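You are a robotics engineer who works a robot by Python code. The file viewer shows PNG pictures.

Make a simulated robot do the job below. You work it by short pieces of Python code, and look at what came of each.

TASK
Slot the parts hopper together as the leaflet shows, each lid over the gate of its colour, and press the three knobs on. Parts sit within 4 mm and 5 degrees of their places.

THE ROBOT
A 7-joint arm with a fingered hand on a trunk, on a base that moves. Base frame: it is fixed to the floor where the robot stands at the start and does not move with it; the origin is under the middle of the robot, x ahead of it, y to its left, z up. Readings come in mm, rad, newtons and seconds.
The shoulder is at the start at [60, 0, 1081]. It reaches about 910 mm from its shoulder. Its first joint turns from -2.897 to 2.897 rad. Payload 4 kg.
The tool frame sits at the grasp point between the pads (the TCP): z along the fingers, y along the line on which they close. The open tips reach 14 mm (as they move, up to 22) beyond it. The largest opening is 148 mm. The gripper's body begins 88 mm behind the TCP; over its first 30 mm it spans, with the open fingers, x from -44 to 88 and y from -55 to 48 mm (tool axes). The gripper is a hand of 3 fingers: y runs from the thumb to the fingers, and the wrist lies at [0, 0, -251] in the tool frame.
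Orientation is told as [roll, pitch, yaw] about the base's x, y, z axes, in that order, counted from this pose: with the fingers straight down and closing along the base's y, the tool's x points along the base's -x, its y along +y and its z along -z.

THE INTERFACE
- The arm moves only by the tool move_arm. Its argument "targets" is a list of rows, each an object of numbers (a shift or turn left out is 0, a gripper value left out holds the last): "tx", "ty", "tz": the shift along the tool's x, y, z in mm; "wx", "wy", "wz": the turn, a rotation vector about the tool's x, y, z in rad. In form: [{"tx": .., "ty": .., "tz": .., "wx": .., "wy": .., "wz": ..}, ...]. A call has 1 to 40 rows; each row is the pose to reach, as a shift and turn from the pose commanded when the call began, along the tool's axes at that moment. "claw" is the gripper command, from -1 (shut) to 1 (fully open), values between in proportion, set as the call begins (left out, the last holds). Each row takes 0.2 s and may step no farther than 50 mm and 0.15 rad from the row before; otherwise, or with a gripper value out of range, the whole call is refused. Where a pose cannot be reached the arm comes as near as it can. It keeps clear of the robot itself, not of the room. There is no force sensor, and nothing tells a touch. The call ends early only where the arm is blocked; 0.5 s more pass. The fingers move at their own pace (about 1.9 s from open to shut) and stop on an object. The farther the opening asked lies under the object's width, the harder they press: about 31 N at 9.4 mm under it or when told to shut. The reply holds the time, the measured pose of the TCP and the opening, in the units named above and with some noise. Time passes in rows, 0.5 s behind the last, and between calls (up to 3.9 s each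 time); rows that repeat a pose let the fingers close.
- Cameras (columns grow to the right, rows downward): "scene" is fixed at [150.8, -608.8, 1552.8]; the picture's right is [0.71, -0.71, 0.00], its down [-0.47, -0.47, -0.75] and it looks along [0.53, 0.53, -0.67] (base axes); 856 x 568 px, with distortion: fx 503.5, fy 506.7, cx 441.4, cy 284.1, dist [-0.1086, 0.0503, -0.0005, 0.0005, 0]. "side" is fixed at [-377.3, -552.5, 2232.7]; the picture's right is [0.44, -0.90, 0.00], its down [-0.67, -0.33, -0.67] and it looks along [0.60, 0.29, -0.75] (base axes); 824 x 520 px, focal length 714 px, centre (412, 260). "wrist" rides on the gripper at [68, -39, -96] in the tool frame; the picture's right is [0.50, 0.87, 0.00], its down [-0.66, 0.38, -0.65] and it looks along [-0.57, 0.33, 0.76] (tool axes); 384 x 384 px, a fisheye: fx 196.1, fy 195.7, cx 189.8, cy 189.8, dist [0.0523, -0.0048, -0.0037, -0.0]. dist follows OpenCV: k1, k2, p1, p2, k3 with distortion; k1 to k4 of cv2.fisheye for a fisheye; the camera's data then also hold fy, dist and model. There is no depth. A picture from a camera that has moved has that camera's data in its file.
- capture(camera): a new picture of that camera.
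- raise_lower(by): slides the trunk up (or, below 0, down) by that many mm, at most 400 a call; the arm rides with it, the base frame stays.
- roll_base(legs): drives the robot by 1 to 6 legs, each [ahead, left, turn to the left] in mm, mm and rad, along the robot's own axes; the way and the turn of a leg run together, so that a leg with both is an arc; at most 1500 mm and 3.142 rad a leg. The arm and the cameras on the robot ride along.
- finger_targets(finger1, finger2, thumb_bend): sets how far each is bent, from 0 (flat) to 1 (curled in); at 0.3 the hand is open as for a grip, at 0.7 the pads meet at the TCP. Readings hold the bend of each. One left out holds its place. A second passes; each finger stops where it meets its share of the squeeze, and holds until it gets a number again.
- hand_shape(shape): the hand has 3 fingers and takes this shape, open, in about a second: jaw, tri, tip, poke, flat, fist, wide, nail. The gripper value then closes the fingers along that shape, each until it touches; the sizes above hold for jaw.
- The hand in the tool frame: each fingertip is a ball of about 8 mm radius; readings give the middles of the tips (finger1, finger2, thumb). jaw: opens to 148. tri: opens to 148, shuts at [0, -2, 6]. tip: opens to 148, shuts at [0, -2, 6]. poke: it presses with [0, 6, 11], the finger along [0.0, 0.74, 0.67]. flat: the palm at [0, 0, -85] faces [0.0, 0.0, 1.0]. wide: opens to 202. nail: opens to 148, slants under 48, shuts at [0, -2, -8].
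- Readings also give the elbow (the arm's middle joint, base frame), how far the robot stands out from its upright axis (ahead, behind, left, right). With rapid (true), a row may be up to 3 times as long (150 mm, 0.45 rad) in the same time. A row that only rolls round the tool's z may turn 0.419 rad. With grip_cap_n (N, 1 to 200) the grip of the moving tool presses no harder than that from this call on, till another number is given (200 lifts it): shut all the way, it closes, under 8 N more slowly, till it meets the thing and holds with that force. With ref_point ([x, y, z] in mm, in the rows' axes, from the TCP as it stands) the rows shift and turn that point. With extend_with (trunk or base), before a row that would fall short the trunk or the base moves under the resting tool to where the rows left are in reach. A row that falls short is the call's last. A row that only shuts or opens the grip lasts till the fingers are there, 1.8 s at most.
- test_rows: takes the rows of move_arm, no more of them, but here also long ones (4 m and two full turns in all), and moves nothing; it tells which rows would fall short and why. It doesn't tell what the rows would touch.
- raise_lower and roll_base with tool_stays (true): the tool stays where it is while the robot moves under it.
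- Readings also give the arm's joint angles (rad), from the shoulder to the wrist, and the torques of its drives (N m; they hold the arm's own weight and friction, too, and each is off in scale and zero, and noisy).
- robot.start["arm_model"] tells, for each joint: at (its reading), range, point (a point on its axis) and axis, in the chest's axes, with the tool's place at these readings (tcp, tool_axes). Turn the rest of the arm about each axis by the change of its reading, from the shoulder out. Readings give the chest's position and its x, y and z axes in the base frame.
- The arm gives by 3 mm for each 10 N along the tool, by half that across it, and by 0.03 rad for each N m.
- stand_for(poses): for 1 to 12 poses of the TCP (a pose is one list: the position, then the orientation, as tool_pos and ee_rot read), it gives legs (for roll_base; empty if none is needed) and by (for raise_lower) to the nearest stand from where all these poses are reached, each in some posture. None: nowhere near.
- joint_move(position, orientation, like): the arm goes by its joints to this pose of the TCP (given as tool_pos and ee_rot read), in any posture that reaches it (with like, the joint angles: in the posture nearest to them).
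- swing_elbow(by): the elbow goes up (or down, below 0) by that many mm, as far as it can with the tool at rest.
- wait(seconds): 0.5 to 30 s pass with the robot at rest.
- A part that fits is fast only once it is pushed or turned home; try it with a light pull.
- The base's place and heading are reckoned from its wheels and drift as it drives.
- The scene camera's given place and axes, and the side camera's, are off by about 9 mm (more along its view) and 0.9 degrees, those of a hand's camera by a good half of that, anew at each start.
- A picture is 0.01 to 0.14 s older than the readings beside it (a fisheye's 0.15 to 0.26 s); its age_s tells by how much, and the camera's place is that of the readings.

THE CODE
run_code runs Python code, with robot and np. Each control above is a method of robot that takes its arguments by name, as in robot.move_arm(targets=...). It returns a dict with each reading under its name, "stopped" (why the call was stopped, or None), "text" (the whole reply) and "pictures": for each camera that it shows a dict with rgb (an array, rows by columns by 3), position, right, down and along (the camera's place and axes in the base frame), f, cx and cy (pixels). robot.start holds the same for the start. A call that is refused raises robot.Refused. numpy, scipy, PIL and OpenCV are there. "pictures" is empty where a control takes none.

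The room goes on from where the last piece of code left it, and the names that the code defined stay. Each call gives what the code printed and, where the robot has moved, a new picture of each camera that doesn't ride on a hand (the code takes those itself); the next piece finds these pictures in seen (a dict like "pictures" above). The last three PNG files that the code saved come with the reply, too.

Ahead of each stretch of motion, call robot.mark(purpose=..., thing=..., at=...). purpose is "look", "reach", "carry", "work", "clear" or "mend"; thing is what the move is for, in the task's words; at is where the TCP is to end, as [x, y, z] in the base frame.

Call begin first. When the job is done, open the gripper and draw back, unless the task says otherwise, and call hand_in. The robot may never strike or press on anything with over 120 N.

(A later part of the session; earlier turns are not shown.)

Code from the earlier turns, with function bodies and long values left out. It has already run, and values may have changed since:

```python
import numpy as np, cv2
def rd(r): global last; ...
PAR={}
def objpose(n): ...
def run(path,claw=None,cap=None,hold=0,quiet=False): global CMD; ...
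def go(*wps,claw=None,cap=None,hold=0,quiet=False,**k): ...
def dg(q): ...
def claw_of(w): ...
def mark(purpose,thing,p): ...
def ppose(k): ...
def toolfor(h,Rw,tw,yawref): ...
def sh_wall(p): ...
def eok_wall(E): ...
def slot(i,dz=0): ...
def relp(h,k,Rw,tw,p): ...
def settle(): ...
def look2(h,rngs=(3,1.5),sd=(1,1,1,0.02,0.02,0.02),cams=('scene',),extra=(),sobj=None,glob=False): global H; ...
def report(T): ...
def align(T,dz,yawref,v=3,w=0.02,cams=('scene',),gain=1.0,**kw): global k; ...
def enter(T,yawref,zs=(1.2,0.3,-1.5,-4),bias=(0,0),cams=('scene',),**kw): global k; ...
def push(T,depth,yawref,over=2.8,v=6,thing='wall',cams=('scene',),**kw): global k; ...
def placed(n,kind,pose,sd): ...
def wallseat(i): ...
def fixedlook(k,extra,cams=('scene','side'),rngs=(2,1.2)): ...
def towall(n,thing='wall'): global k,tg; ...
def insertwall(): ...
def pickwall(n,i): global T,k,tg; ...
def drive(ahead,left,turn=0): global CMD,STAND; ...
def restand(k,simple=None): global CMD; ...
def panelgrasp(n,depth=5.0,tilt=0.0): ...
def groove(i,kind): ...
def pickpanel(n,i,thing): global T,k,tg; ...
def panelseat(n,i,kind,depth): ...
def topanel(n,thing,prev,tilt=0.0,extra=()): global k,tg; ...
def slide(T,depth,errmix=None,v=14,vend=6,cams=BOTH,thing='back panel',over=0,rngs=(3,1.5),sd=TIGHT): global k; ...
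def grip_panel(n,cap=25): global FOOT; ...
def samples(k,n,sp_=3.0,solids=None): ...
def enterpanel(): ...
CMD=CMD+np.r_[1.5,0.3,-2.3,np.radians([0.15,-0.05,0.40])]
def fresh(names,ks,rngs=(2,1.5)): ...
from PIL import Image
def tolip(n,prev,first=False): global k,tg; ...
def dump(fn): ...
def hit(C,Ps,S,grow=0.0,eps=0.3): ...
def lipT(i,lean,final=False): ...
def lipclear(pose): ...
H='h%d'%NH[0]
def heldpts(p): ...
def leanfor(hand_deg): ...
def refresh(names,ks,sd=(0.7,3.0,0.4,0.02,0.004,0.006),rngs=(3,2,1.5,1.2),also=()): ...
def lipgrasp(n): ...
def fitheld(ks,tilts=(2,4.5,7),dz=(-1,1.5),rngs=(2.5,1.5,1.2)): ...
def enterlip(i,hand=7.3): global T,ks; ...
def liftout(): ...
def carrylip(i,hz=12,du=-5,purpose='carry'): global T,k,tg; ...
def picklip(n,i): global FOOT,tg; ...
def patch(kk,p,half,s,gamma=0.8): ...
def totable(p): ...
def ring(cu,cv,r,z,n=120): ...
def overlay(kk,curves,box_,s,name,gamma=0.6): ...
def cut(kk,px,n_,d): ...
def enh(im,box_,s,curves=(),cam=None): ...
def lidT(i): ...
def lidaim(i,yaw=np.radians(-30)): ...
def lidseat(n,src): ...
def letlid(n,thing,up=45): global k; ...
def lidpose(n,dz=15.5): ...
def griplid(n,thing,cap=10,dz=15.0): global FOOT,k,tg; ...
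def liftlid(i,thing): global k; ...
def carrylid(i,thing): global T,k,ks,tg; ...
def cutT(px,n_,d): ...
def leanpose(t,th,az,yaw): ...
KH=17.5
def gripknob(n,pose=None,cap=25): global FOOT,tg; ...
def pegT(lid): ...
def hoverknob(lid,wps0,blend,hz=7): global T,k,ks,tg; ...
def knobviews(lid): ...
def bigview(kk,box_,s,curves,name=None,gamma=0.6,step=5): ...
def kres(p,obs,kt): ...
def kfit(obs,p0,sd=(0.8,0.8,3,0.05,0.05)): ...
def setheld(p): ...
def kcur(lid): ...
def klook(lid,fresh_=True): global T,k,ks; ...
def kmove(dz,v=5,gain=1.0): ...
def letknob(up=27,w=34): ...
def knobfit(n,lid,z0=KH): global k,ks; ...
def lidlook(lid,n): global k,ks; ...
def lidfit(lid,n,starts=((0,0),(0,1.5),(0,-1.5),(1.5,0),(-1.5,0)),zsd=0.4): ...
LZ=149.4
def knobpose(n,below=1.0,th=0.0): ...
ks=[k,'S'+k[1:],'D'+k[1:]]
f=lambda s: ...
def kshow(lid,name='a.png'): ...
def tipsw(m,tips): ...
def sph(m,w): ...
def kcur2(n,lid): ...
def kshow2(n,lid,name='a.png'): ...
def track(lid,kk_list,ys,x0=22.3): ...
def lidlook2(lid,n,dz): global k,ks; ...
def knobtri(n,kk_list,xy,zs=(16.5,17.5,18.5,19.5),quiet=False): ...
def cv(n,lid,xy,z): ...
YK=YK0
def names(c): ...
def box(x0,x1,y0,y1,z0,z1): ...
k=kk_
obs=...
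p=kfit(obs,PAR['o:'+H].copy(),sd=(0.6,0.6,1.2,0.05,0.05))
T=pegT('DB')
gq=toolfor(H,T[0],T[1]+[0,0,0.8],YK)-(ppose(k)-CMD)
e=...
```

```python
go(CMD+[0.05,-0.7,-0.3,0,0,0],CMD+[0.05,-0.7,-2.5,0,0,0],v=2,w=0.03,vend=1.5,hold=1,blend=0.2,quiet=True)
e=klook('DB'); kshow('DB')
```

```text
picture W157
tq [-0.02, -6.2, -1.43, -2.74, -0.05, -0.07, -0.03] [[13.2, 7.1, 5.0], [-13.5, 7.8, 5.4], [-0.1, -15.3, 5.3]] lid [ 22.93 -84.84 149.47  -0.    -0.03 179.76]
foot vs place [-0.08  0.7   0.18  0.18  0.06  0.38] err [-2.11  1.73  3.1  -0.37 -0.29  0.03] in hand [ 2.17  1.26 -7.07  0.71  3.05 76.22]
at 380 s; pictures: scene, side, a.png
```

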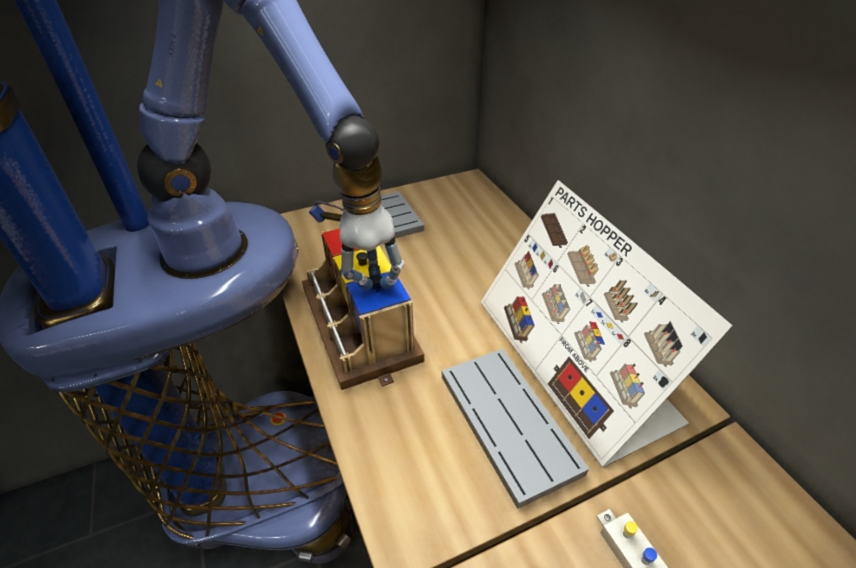

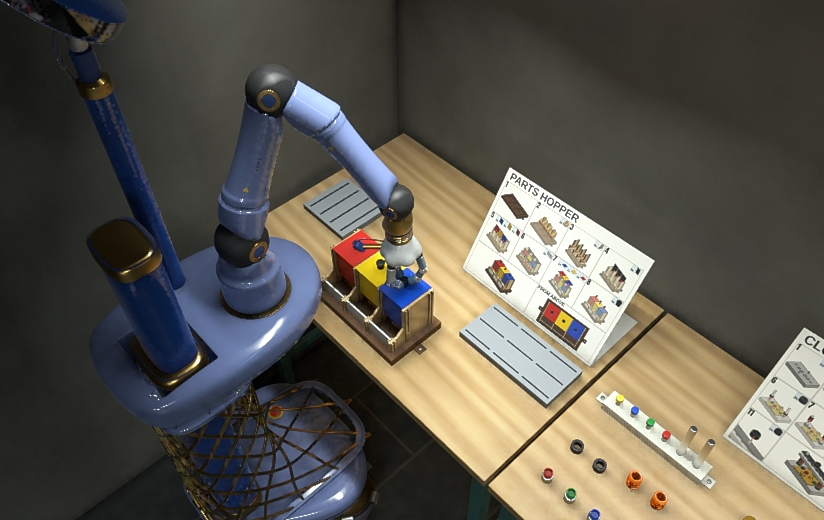

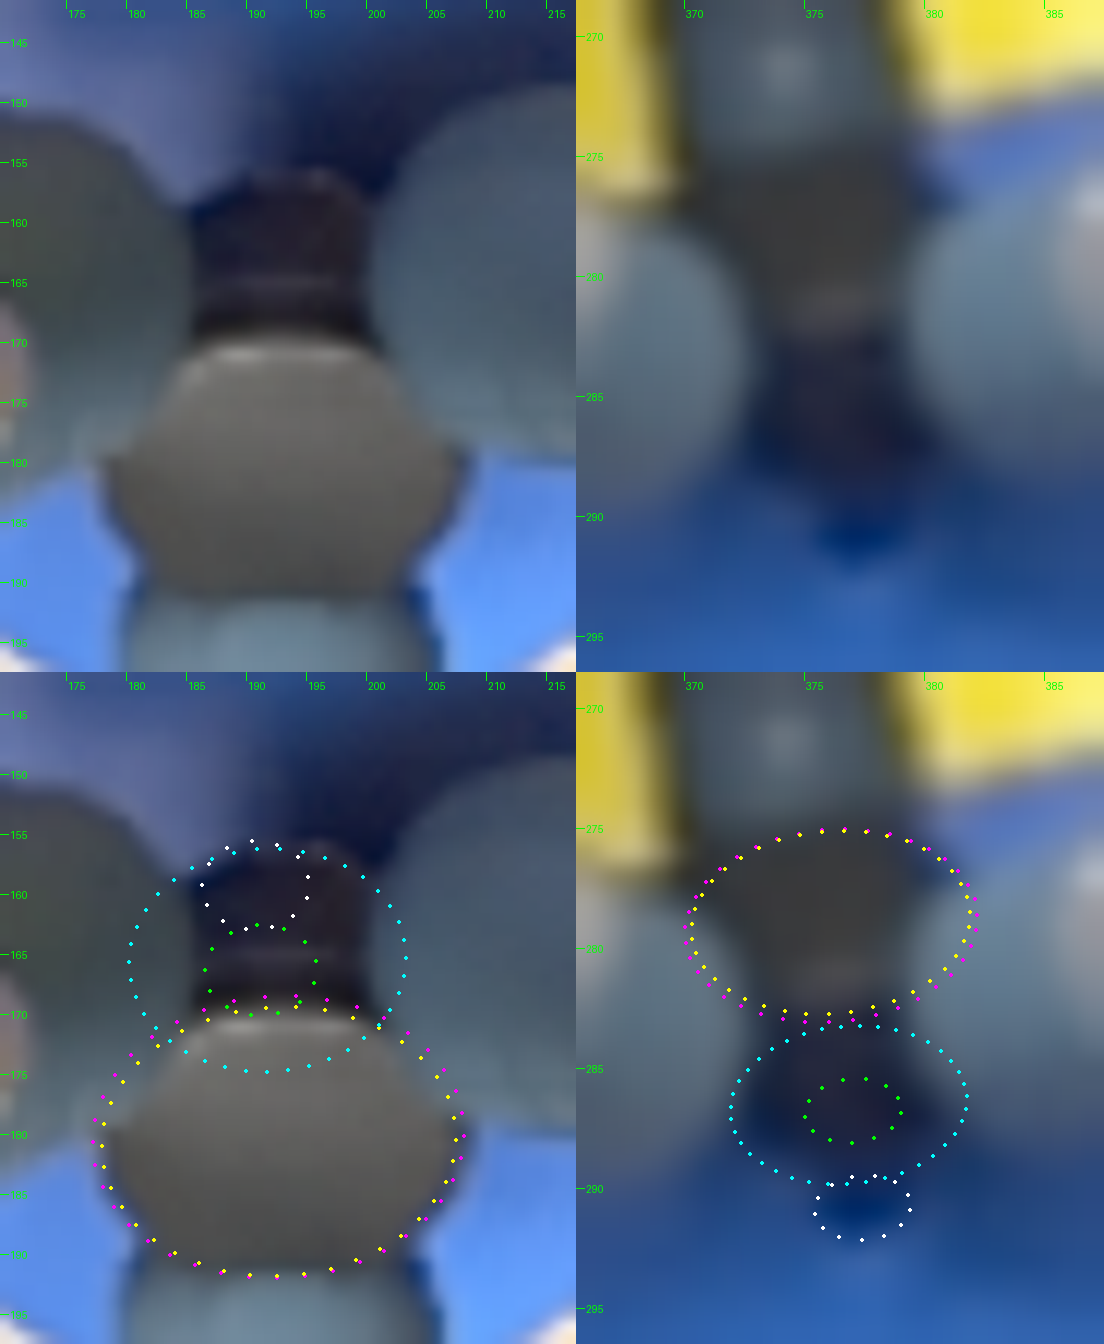

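```python
mark('mend','knob (line it up on the peg)',ppose(k)+[-0.6,-0.7,3.5,0,0,0])
go(CMD+[0,0,3.0,0,0,0],CMD+[-0.6,-0.7,6.3,0,0,0],v=3.5,w=0.03,vend=2,hold=2,blend=0.5,quiet=True)
e=klook('DB'); kshow('DB')
im=np.mean([robot.capture(camera='wrist')['pictures']['wrist']['rgb'].astype(float) for _ in range(12)],0)
def enh(im,bx,s,lo,hi,ch=None):
    import cv2
    c=im[bx[1]:bx[3],bx[0]:bx[2]]
    if ch is not None: c=np.repeat(c[...,ch:ch+1],3,2)
    c=np.clip((c-lo)/(hi-lo),0,1)*255
    o=np.clip(cv2.resize(c.astype(np.float32),None,fx=s,fy=s,interpolation=cv2.INTER_CUBIC),0,255).astype(np.uint8).copy()
    for x in range(bx[0],bx[2]):
        if x%5==0: X=int((x-bx[0]+.5)*s); cv2.line(o,(X,0),(X,10),(0,255,0),1); cv2.putText(o,str(x),(X+2,22),0,0.4,(0,255,0),1)
    for y in range(bx[1],bx[3]):
        if y%5==0: Y_=int((y-bx[1]+.5)*s); cv2.line(o,(0,Y_),(10,Y_),(0,255,0),1); cv2.putText(o,str(y),(12,Y_+4),0,0.4,(0,255,0),1)
    return o
Image.fromarray(np.hstack([enh(im,(178,144,208,176),20,0,110),enh(im,(178,144,208,176),20,20,130,2)])).save('b.png')
```

```text
picture W158
tq [-0.02, -7.42, -1.65, -4.52, -0.02, -0.01, 0.0] [[13.2, 7.1, 5.0], [-15.3, 7.7, 5.6], [-0.1, -15.3, 5.3]] lid [ 22.93 -84.55 149.51  -0.01  -0.04 179.93]
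foot vs place [-0.56 -0.29  4.07  0.27  0.12  0.4 ] err [-1.95  1.69  0.73 -0.28 -0.22  0.05] in hand [ 2.17  1.26 -7.07  0.71  3.05 76.22]
at 381 s; pictures: scene, side, a.png, b.png
```

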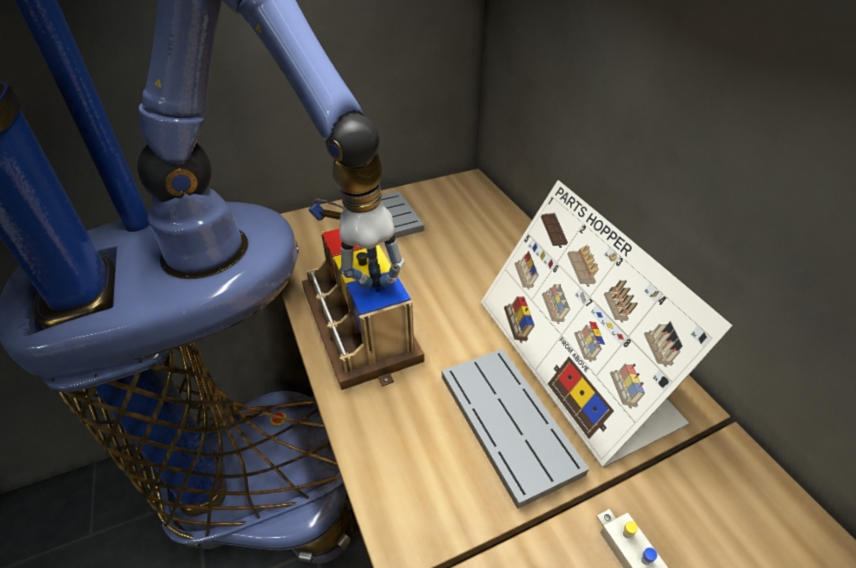

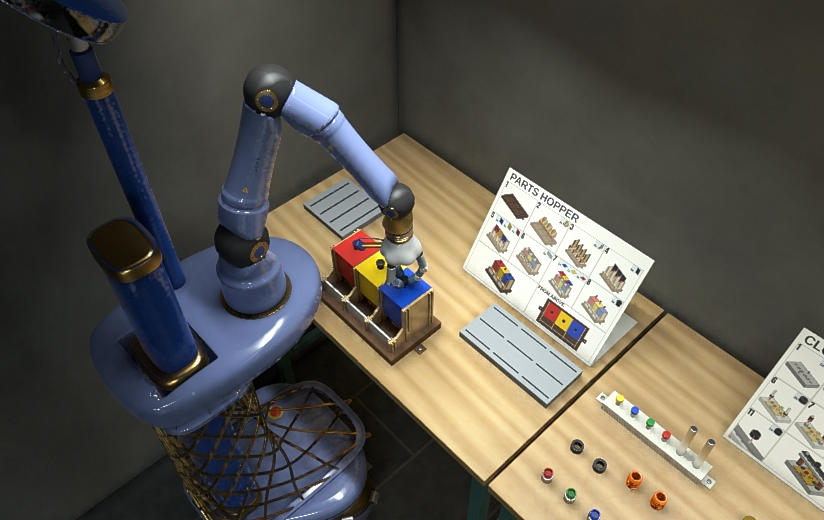

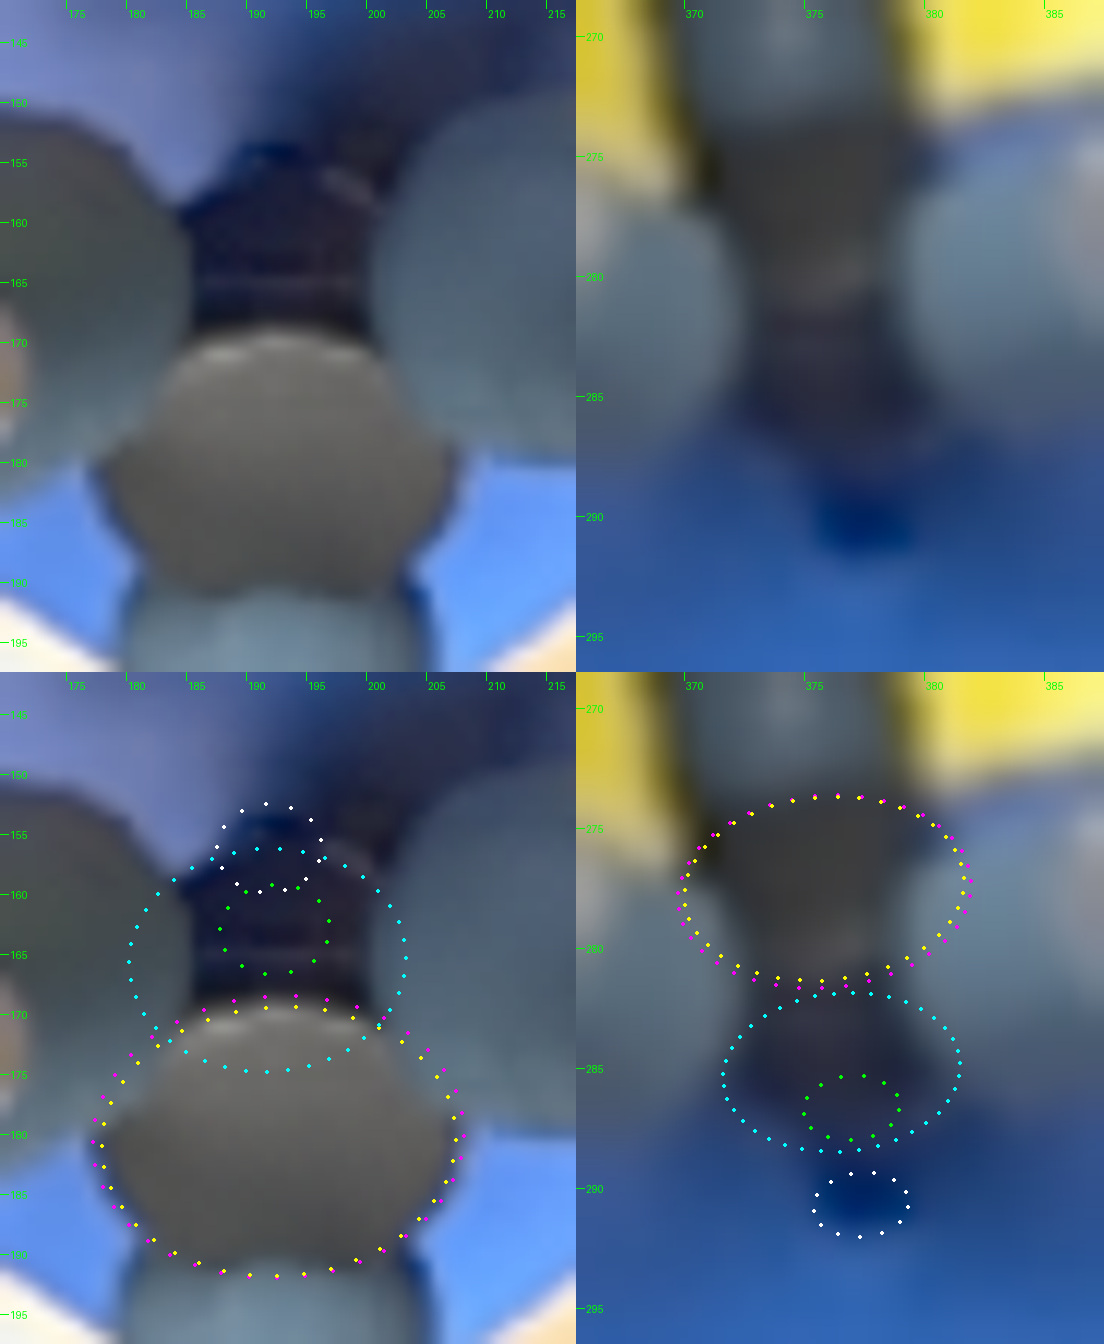

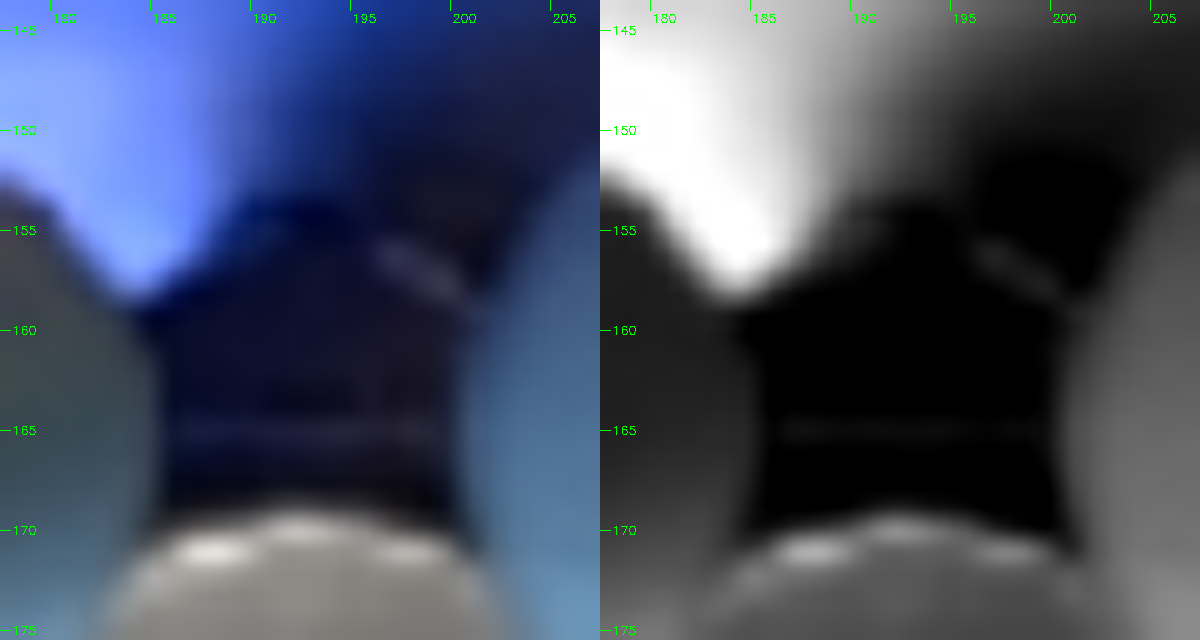

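```python
want=np.array([-0.3,-1.15])
d=want-e[:2]
mark('carry','knob',ppose(k)+[d[0],d[1],-13,0,0,0])
go(CMD+[d[0],d[1],-1.7,0,0,0],v=2,w=0.03,vend=1.5,hold=1,quiet=True)
e=klook('DB'); print(last['joint torques'])
if np.hypot(*(e[:2]-want))<0.55:
    go(CMD+[0,0,-3.6,0,0,0],v=2,w=0.03,vend=1.5,hold=1,quiet=True)
    e=klook('DB')
kshow('DB')
```

```text
picture W159
tq [-0.17, -8.02, -1.66, -4.11, -0.04, -0.09, 0.03] [[13.2, 7.1, 5.0], [-15.3, 7.7, 5.6], [-0.1, -15.3, 5.3]] lid [ 22.97 -84.6  149.51  -0.01  -0.04 179.9 ]
foot vs place [-0.23 -1.11  3.98  0.26  0.15  0.4 ] err [-1.83  1.68  2.35 -0.29 -0.2   0.04] in hand [ 2.17  1.26 -7.07  0.71  3.05 76.22]
[-0.17, -8.02, -1.66, -4.11, -0.04, -0.09, 0.03]
picture W160
tq [0.18, -7.92, -1.68, -3.82, 0.02, -0.13, -0.05] [[13.2, 7.1, 5.0], [-15.3, 7.7, 5.6], [-0.1, -15.3, 5.3]] lid [ 22.87 -84.56 149.5   -0.01  -0.03 180.06]
foot vs place [ 0.09 -1.72  0.68  0.3   0.18  0.29] err [-1.59  1.1   2.64 -0.26 -0.16 -0.07] in hand [ 2.17  1.26 -7.07  0.71  3.05 76.22]
at 382 s; pictures: scene, side, a.png
```

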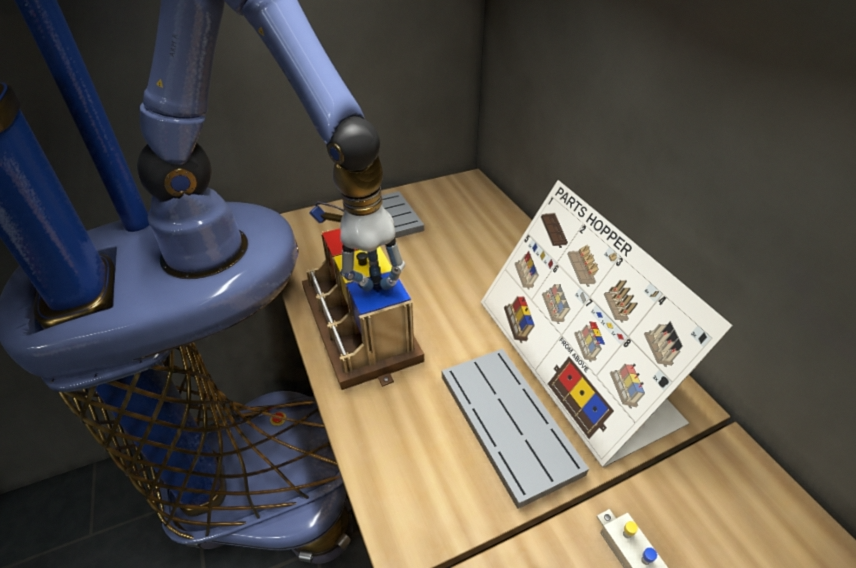

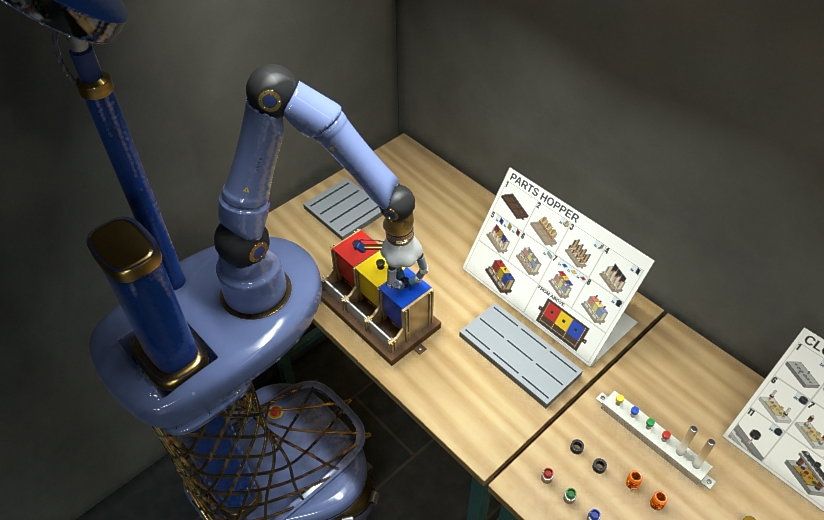

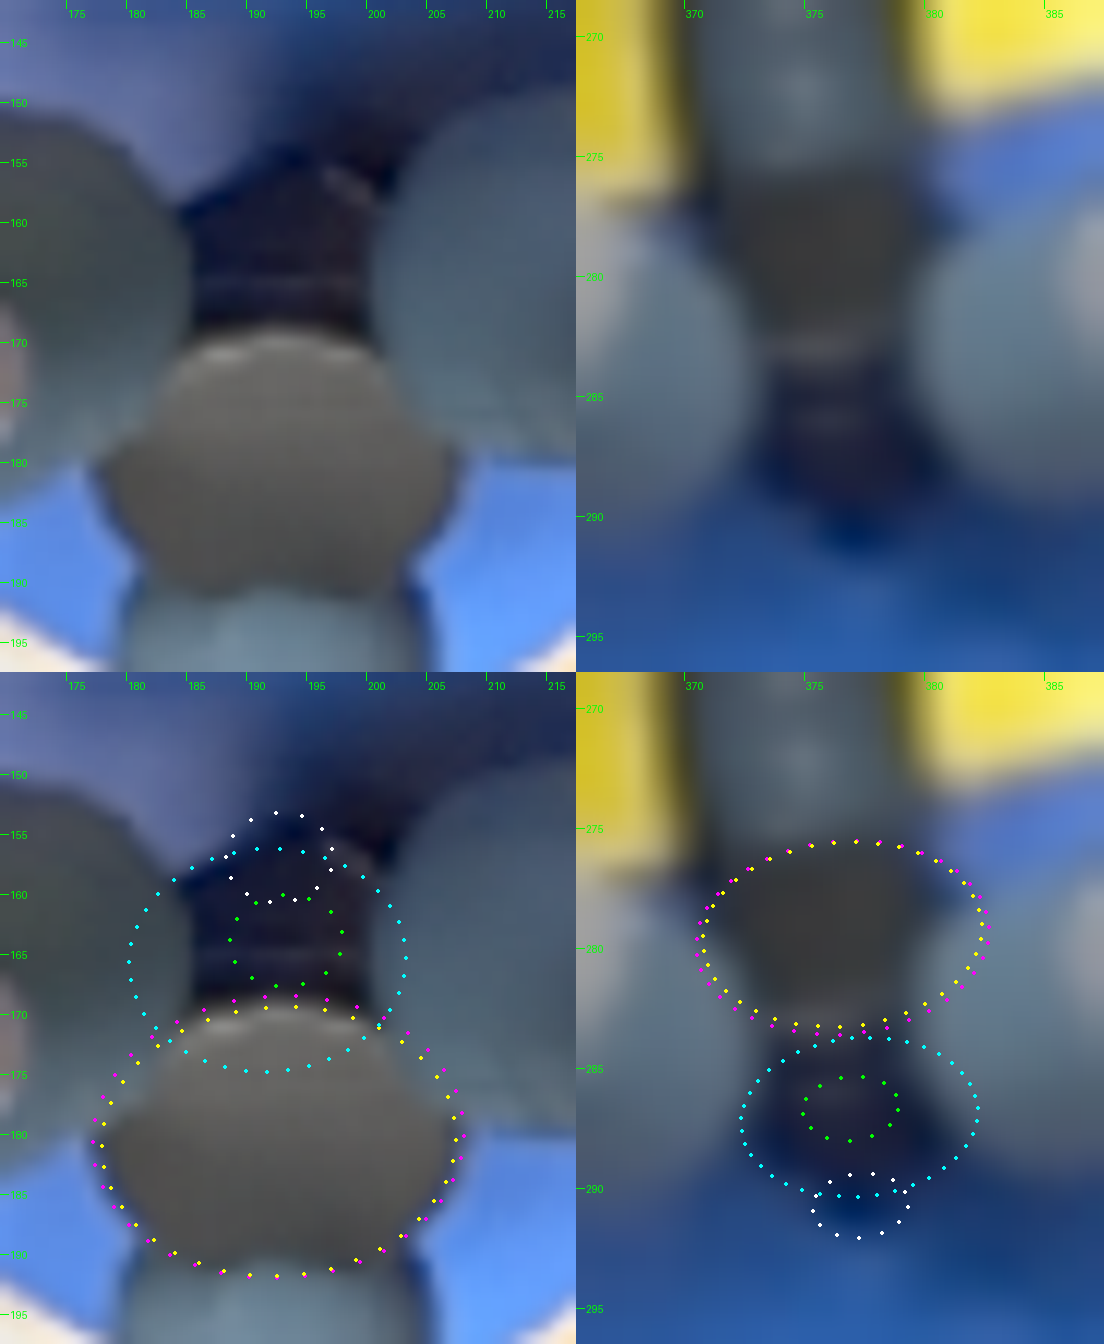

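```python
go(CMD+[-0.1,0.15,-3.0,0,0,0],v=2,w=0.03,vend=1.5,hold=1,quiet=True)
e=klook('DB'); kshow('DB')
```

```text
picture W161
tq [0.38, -8.16, -1.5, -3.97, 0.07, -0.11, -0.07] [[13.2, 7.1, 5.0], [-15.3, 7.7, 5.6], [-0.1, -15.3, 5.3]] lid [ 21.73 -85.6  149.37  -0.     0.01 180.22]
foot vs place [ 0.08 -1.16 -3.71  0.28  0.12  0.43] err [-2.67  0.49  1.13 -0.27 -0.22  0.07] in hand [ 2.17  1.26 -7.07  0.71  3.05 76.22]
at 383 s; pictures: scene, side, a.png
```

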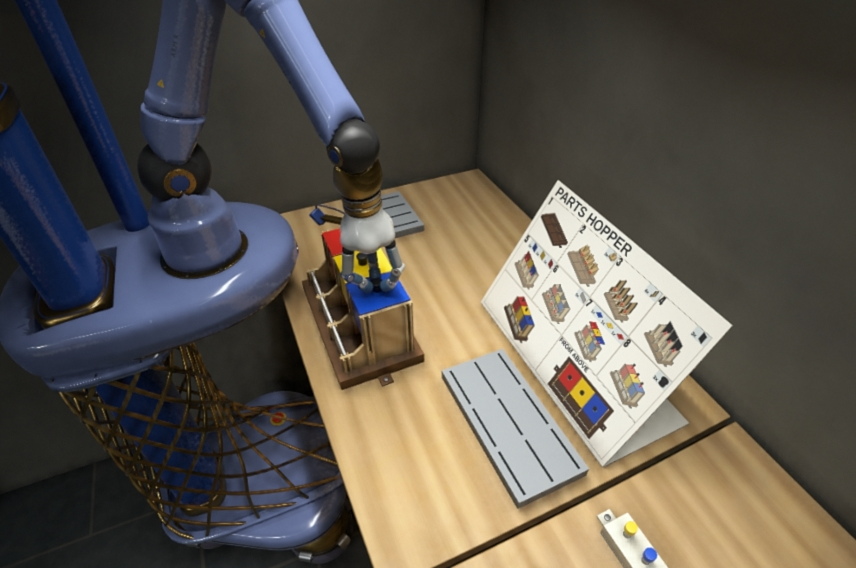

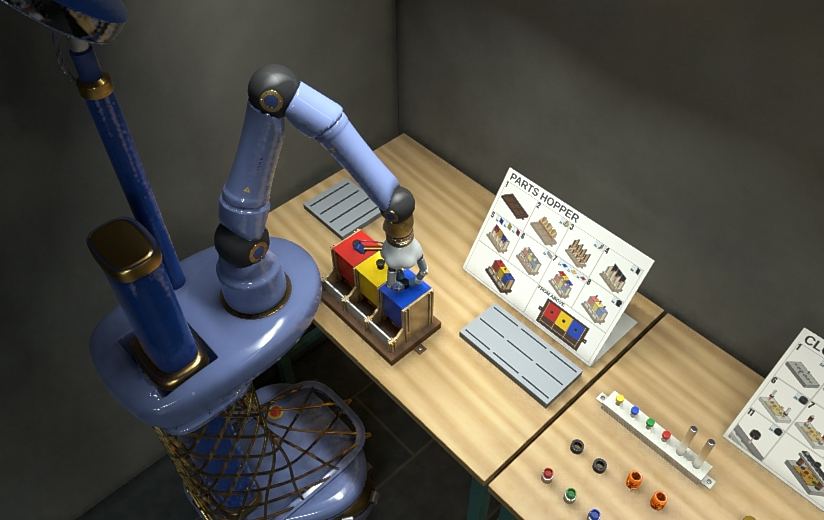

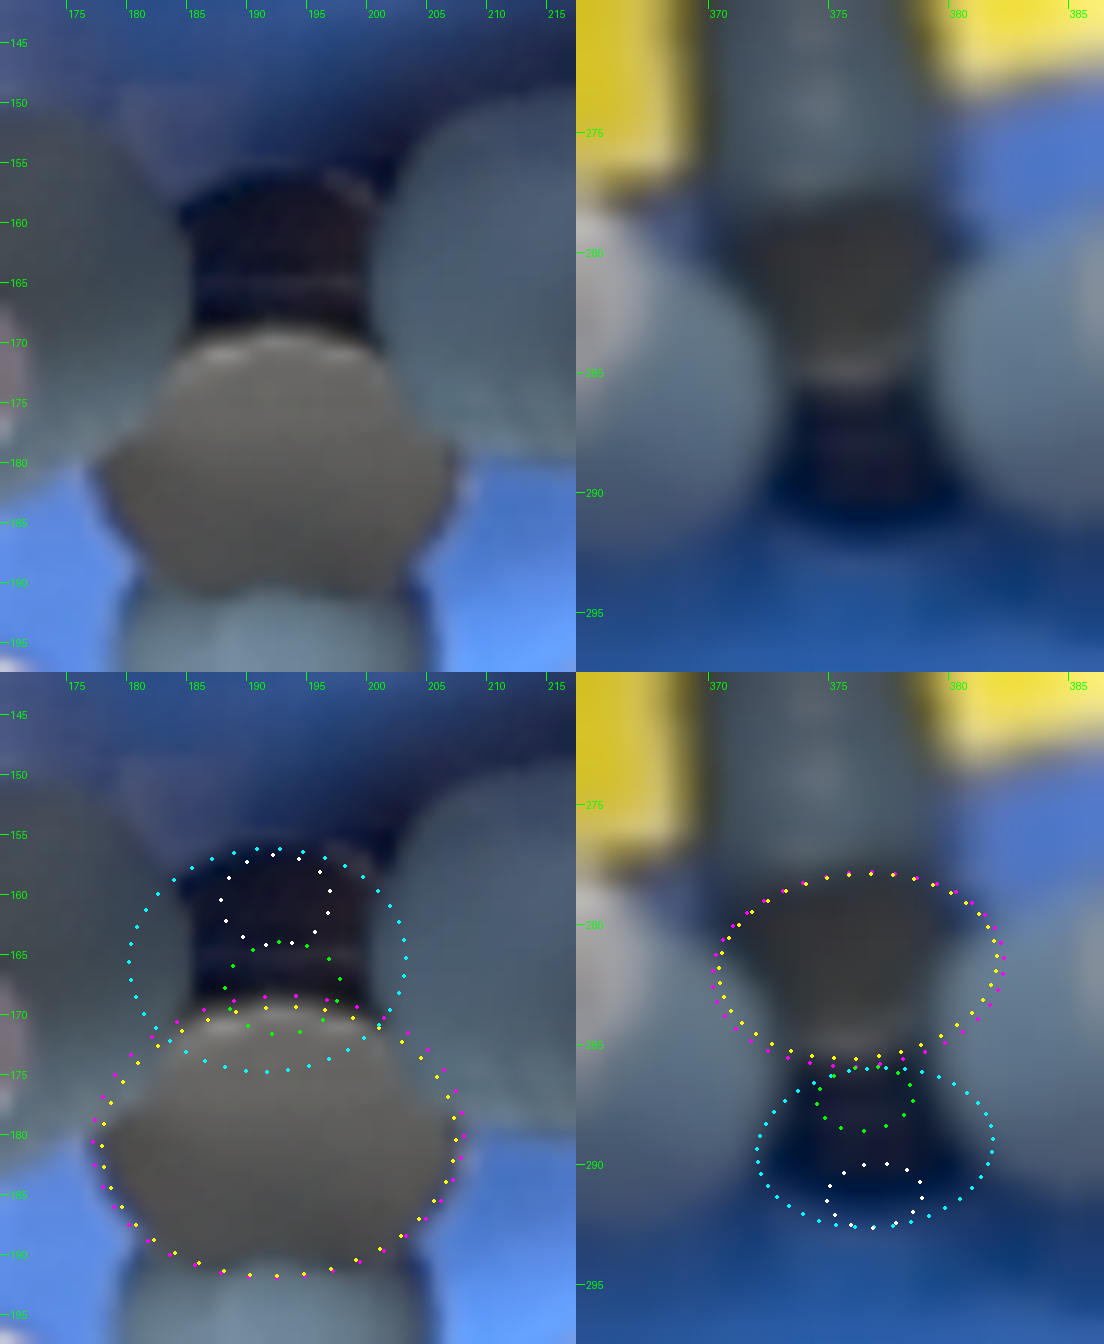

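```python
mark('work','knob (press it home on the blue lid)',ppose(k)+[0.6,-0.2,-5.8,0,0,0])
go(CMD+[0.6,-0.2,-3,0,0,0],CMD+[0.6,-0.2,-9.6,0,0,0],v=2.2,w=0.03,vend=1.5,hold=1,blend=0.5)
e=klook('DB'); kshow('DB')
print((tipsw(ppose(k),last['fingertips'])[:,2]-10-objpose('DB')[1][2]).round(1))
```

```text
t 384.3 pose [538.13 124.48 970.44  -0.49  -2.92 -75.54] err [-2.07  0.81  6.02 -0.4  -0.17  0.11] w 18.7
   tips [[11.9, 8.6, 5.1], [-14.4, 8.8, 4.6], [0.2, -14.1, 3.8]] q [-0.082, 0.339, -0.836, 2.314, 0.497, 0.609, -1.382] tq [-0.21, -5.85, -1.31, -1.66, -0.2, 0.09, 0.02] cz 1150.2
picture W162
tq [-0.21, -5.85, -1.31, -1.66, -0.2, 0.09, 0.02] [[11.9, 8.6, 5.1], [-14.4, 8.8, 4.6], [0.2, -14.1, 3.8]] lid [ 22.27 -85.8  149.44  -0.02   0.02 180.68]
foot vs place [ 0.36 -0.97 -9.88  0.35  0.1   0.35] err [-2.45  0.64  4.61 -0.21 -0.24 -0.  ] in hand [ 2.17  1.26 -7.07  0.71  3.05 76.22]
[4.2 5.3 4.5]
at 384 s; pictures: scene, side, a.png
```

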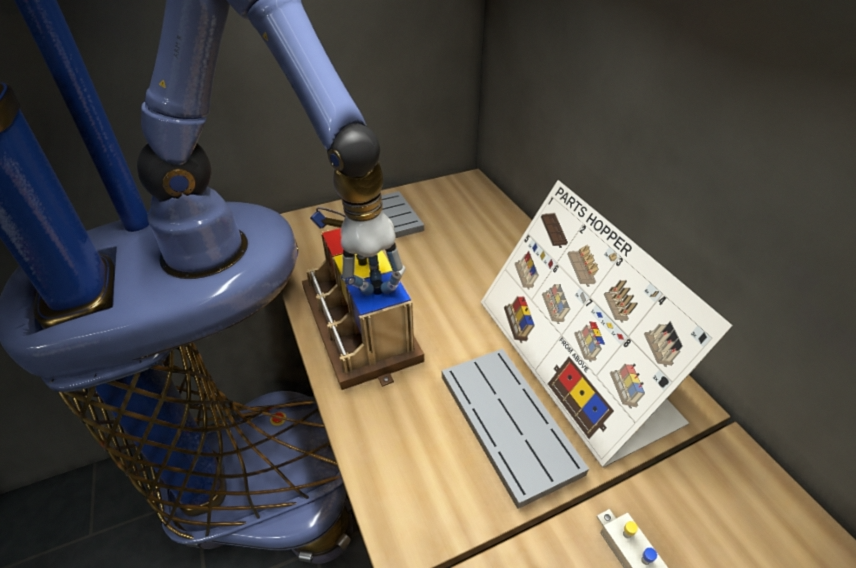

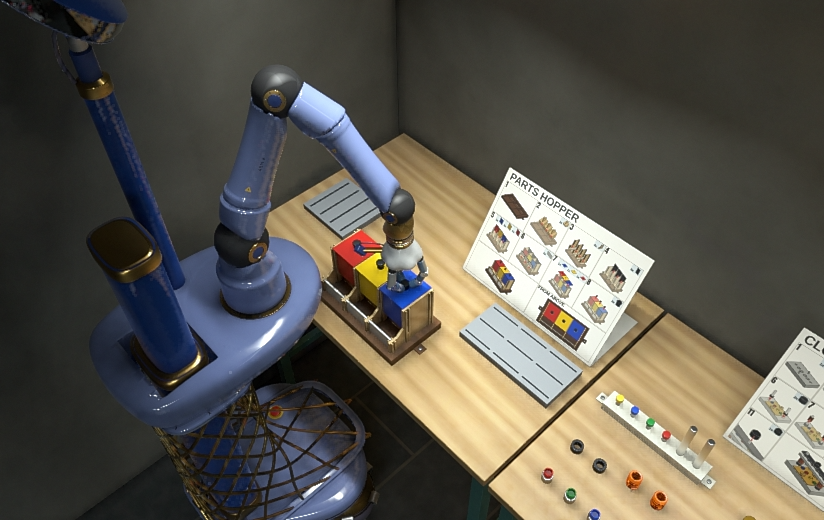

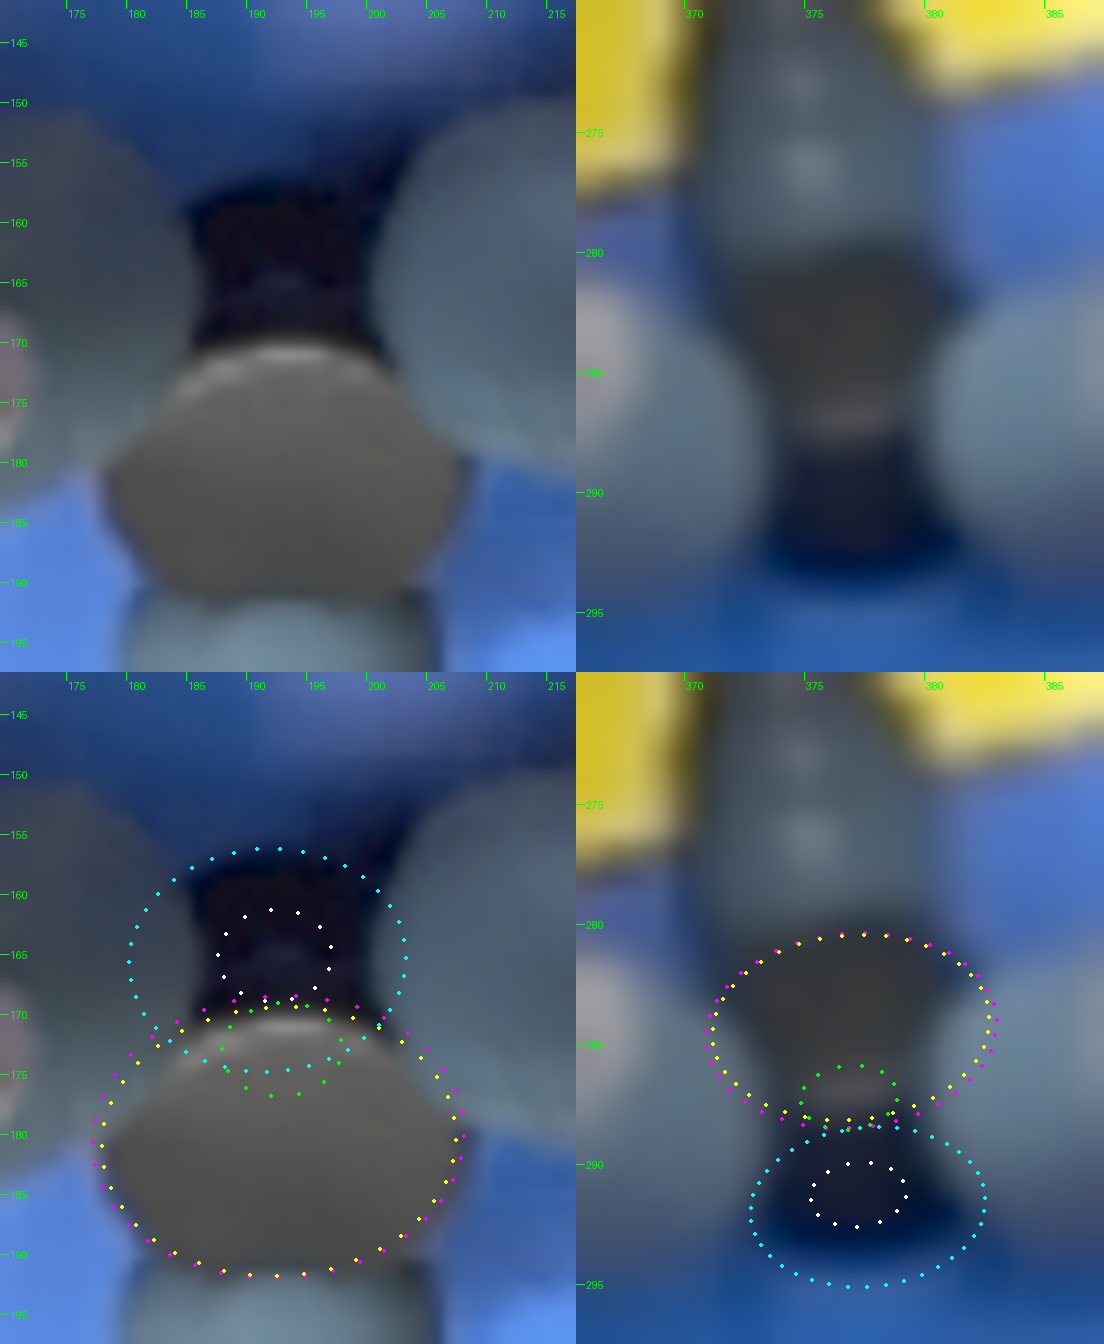

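```python
zpress=ppose(k)[2]
Hk3=H
pdb=PAR['o:DB'].copy()
placed('KB','knob',[pdb[0],pdb[1],LZ+KH,0,0,0],(0.25,0.25,2.0,0.003,0.003,0.001))
mark('work','knob (light pull)',ppose(k)+[0,0,3.3,0,0,0])
go(np.r_[CMD[:2],zpress-0.7+3.5,CMD[3:]],v=3,vend=1.5,hold=2)
m=lidlook2('DB','KB',(0,1.5,3,4.5))
kshow2('KB','DB')
```

```text
t 385.4 pose [538.64 124.56 973.64  -0.38  -2.89 -75.54] err [-1.57  0.89  1.81 -0.29 -0.14  0.11] w 18.4
   tips [[11.8, 7.0, 5.5], [-15.7, 8.3, 4.4], [-0.8, -14.7, 5.5]] q [-0.094, 0.326, -0.848, 2.313, 0.478, 0.618, -1.363] tq [0.4, -8.08, -1.74, -4.32, 0.02, 0.01, -0.05] cz 1150.0
picture W163
   237 [ 23.44 -85.28 152.03   0.22   1.08 179.51]
   237 [ 23.42 -85.19 152.1    0.31   1.   179.5 ]
   234 [ 23.42 -85.08 152.2    0.42   0.86 179.47]
   215 [ 23.4  -84.7  152.36   0.87   0.63 179.29]
hand [538.16 125.21 972.62  -0.37  -2.95 -75.59] err [-2.04  1.55  0.79 -0.28 -0.2   0.06]
at 385 s; pictures: scene, side, a.png
```

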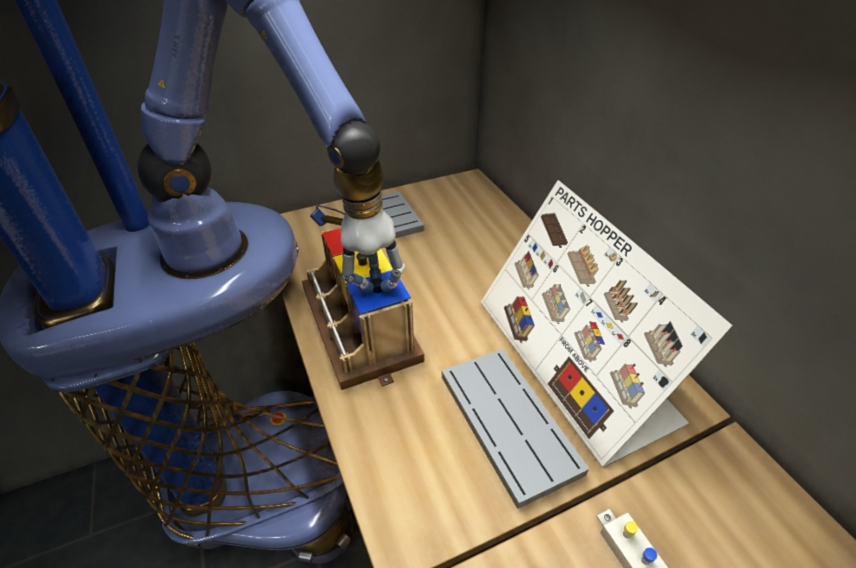

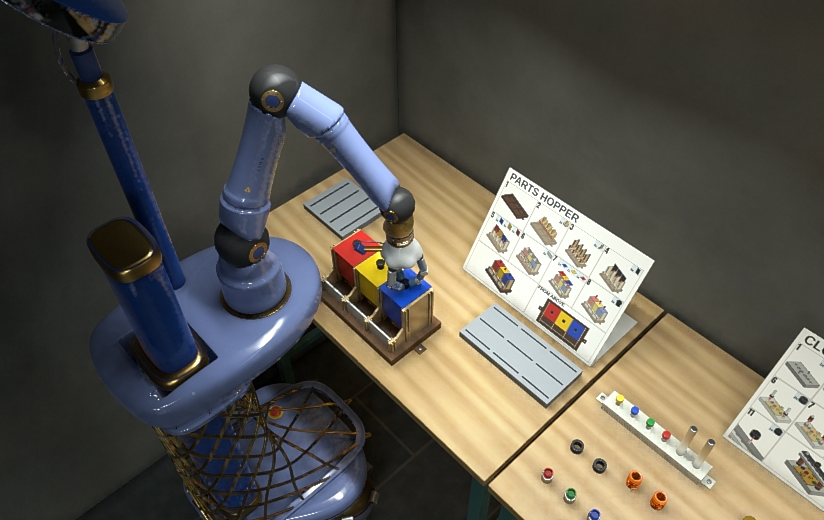

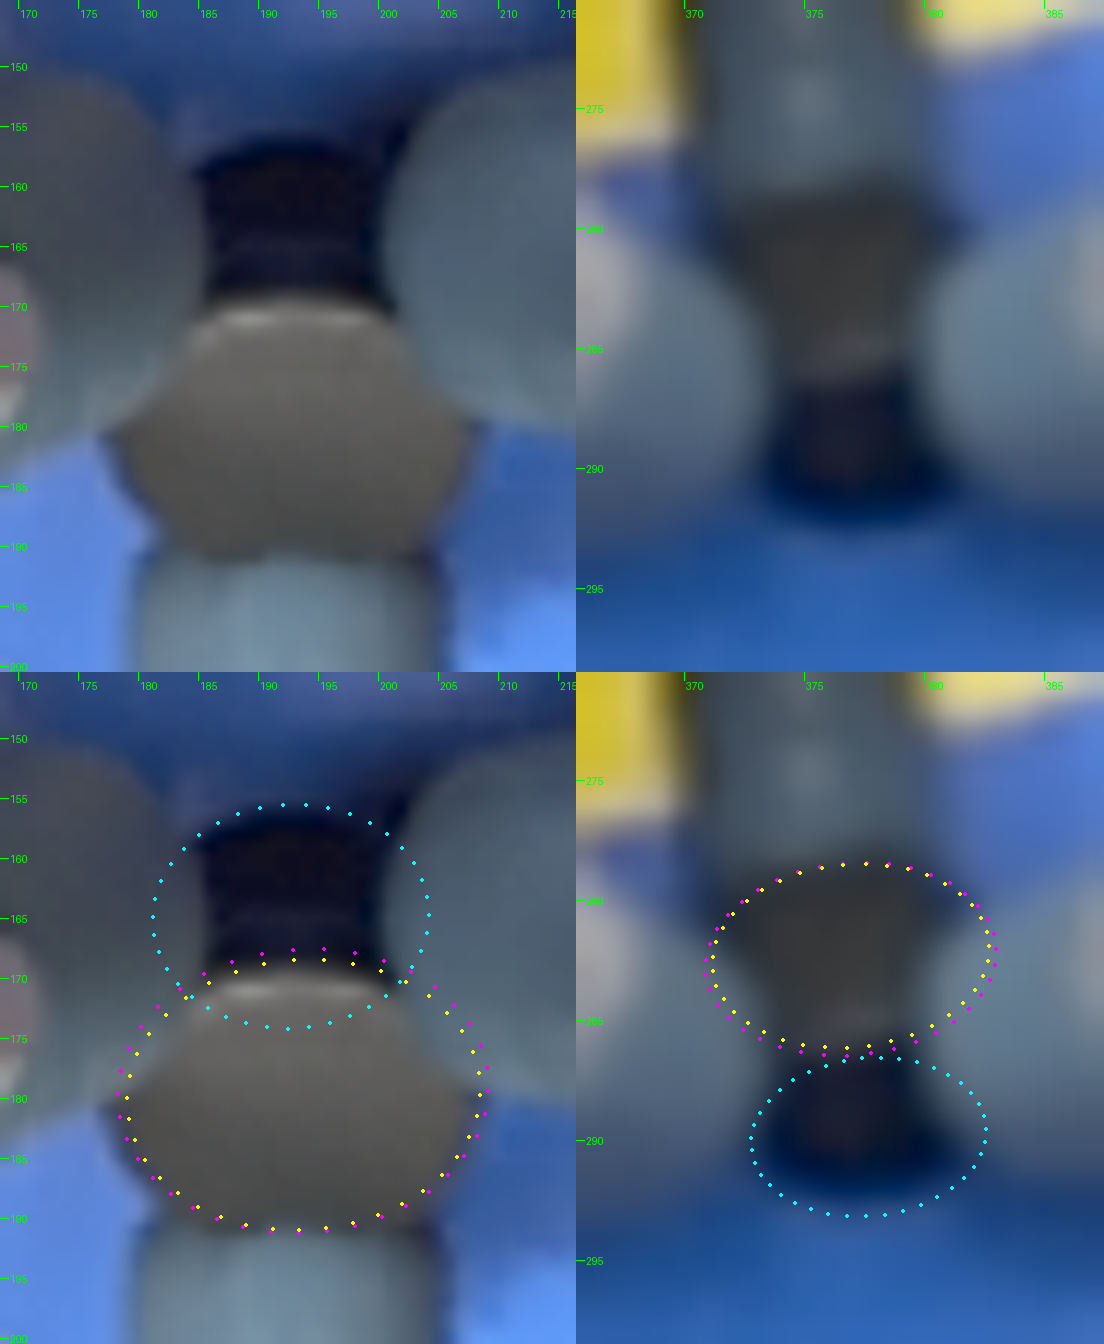

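```python
tgt=CMD+[-0.2,-0.5,-3.7,0,0,0]
mark('carry','blue lid (set it back)',ppose(k)+[-0.2,-0.5,-3,0,0,0])
go(tgt,v=2,vend=1.5,hold=1)
m=lidlook2('DB','KB',(0,1.5))
print((tipsw(ppose(k),last['fingertips'])[:,2]-10-(objpose('base')[1][2]+LZ)).round(1))
```

```text
t 386.1 pose [538.46 124.17 970.44  -0.38  -2.89 -75.66] err [-1.55  1.01  2.31 -0.3  -0.14 -0.01] w 18.4
   tips [[12.2, 7.3, 4.9], [-15.7, 8.3, 4.4], [-0.8, -14.7, 5.5]] q [-0.084, 0.335, -0.838, 2.314, 0.49, 0.611, -1.374] tq [-0.19, -7.89, -1.75, -3.61, -0.09, 0.03, -0.01] cz 1150.1
picture W164
   200 [ 22.39 -85.34 150.73  -0.63   0.81 179.26]
   157 [ 22.5  -84.29 151.22   0.43   0.03 178.54]
hand [538.15 124.69 970.51  -0.34  -2.91 -75.71] err [-1.86  1.53  2.37 -0.26 -0.16 -0.06]
[5.8 6.9 4.3]
at 386 s; pictures: scene, side
```

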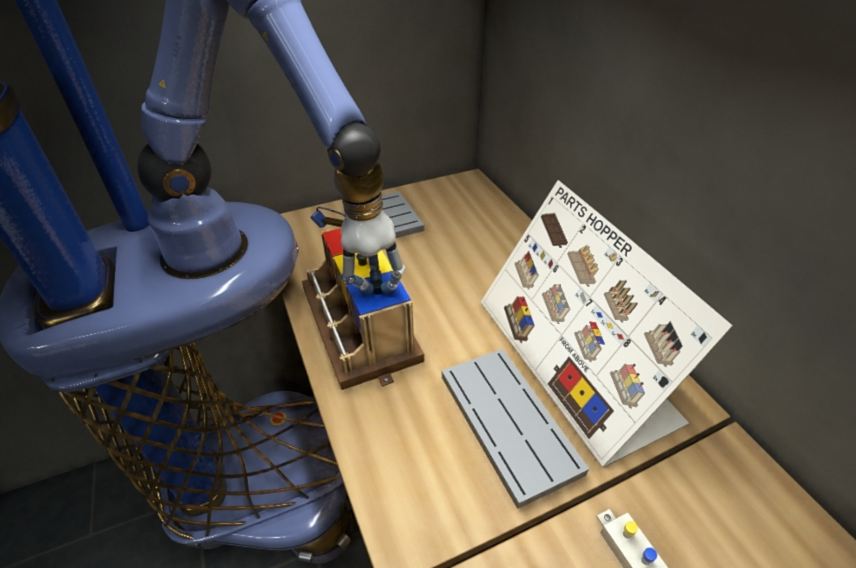

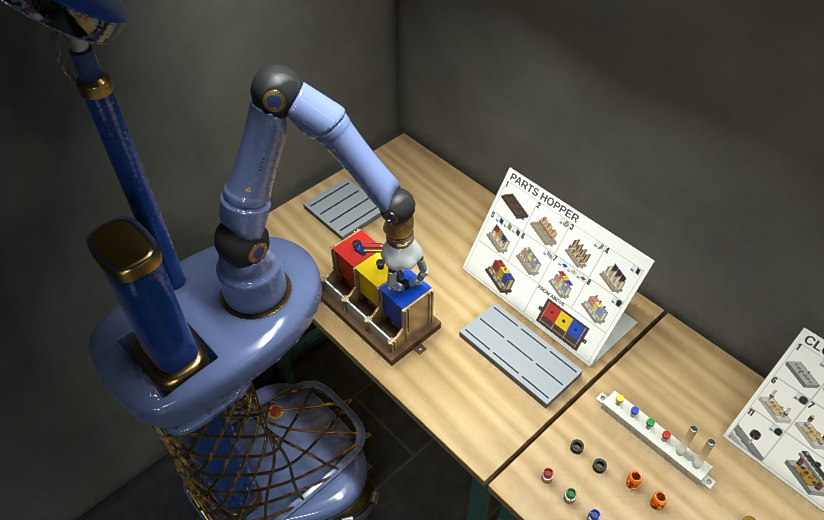

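```python
c0=CMD.copy()
mark('clear','knob',c0+[0,0,45,0,0,0])
run([c0+[0,0,z,0,0,0] for z in (0.0,1.5,10,28,45)],claw=claw_of(33),hold=2)
PAR['o:DB'][2]=LZ; PAR['o:DB'][3:5]=0
p=lidlook('DB','KB')
m=lidfit('DB','KB')
print(knobtri('KB',ks,m[:2],zs=(17,19)))
kshow2('KB','DB')
```

```text
t 388.6 pose [ 537.76  123.17 1015.94   -0.49   -2.92  -75.54] err [-2.25 -0.    2.81 -0.4  -0.17  0.11] w 34.8
   tips [[21.5, 12.0, 6.3], [-21.2, 12.0, 6.3], [0.5, -24.6, 5.4]] q [-0.206, 0.202, -0.949, 2.272, 0.293, 0.728, -1.196] tq [0.46, -5.86, -0.89, -4.57, 0.04, -0.12, -0.03] cz 1150.0
picture W165
DB [ 22.01 -85.04 150.75  -0.59  -0.13 180.06] hand [ 536.92  123.92 1015.4    -0.41   -2.97  -75.62] err [-3.09  0.75  2.27 -0.32 -0.22  0.03] tq [-5.86, -4.57]
   220 [ 22.15 -84.97 150.43  -0.23  -0.08 179.99]
   200 [ 22.12 -84.68 150.46  -0.08  -0.05 179.95]
   239 [ 22.4  -85.25 150.04  -0.18  -0.15 179.91]
   221 [ 22.16 -84.98 150.43  -0.23  -0.09 179.98]
   219 [ 22.12 -84.96 150.45  -0.22  -0.07 180.  ]
   KB 92 [ 22.72 -85.63  18.7 ]
   KB 92 [ 22.68 -85.6   18.79]
(np.float64(92.1561308682935), array([ 22.68, -85.6 , 168.19,   0.  ,  -0.  ,   0.  ]))
at 389 s; pictures: scene, side, a.png
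```

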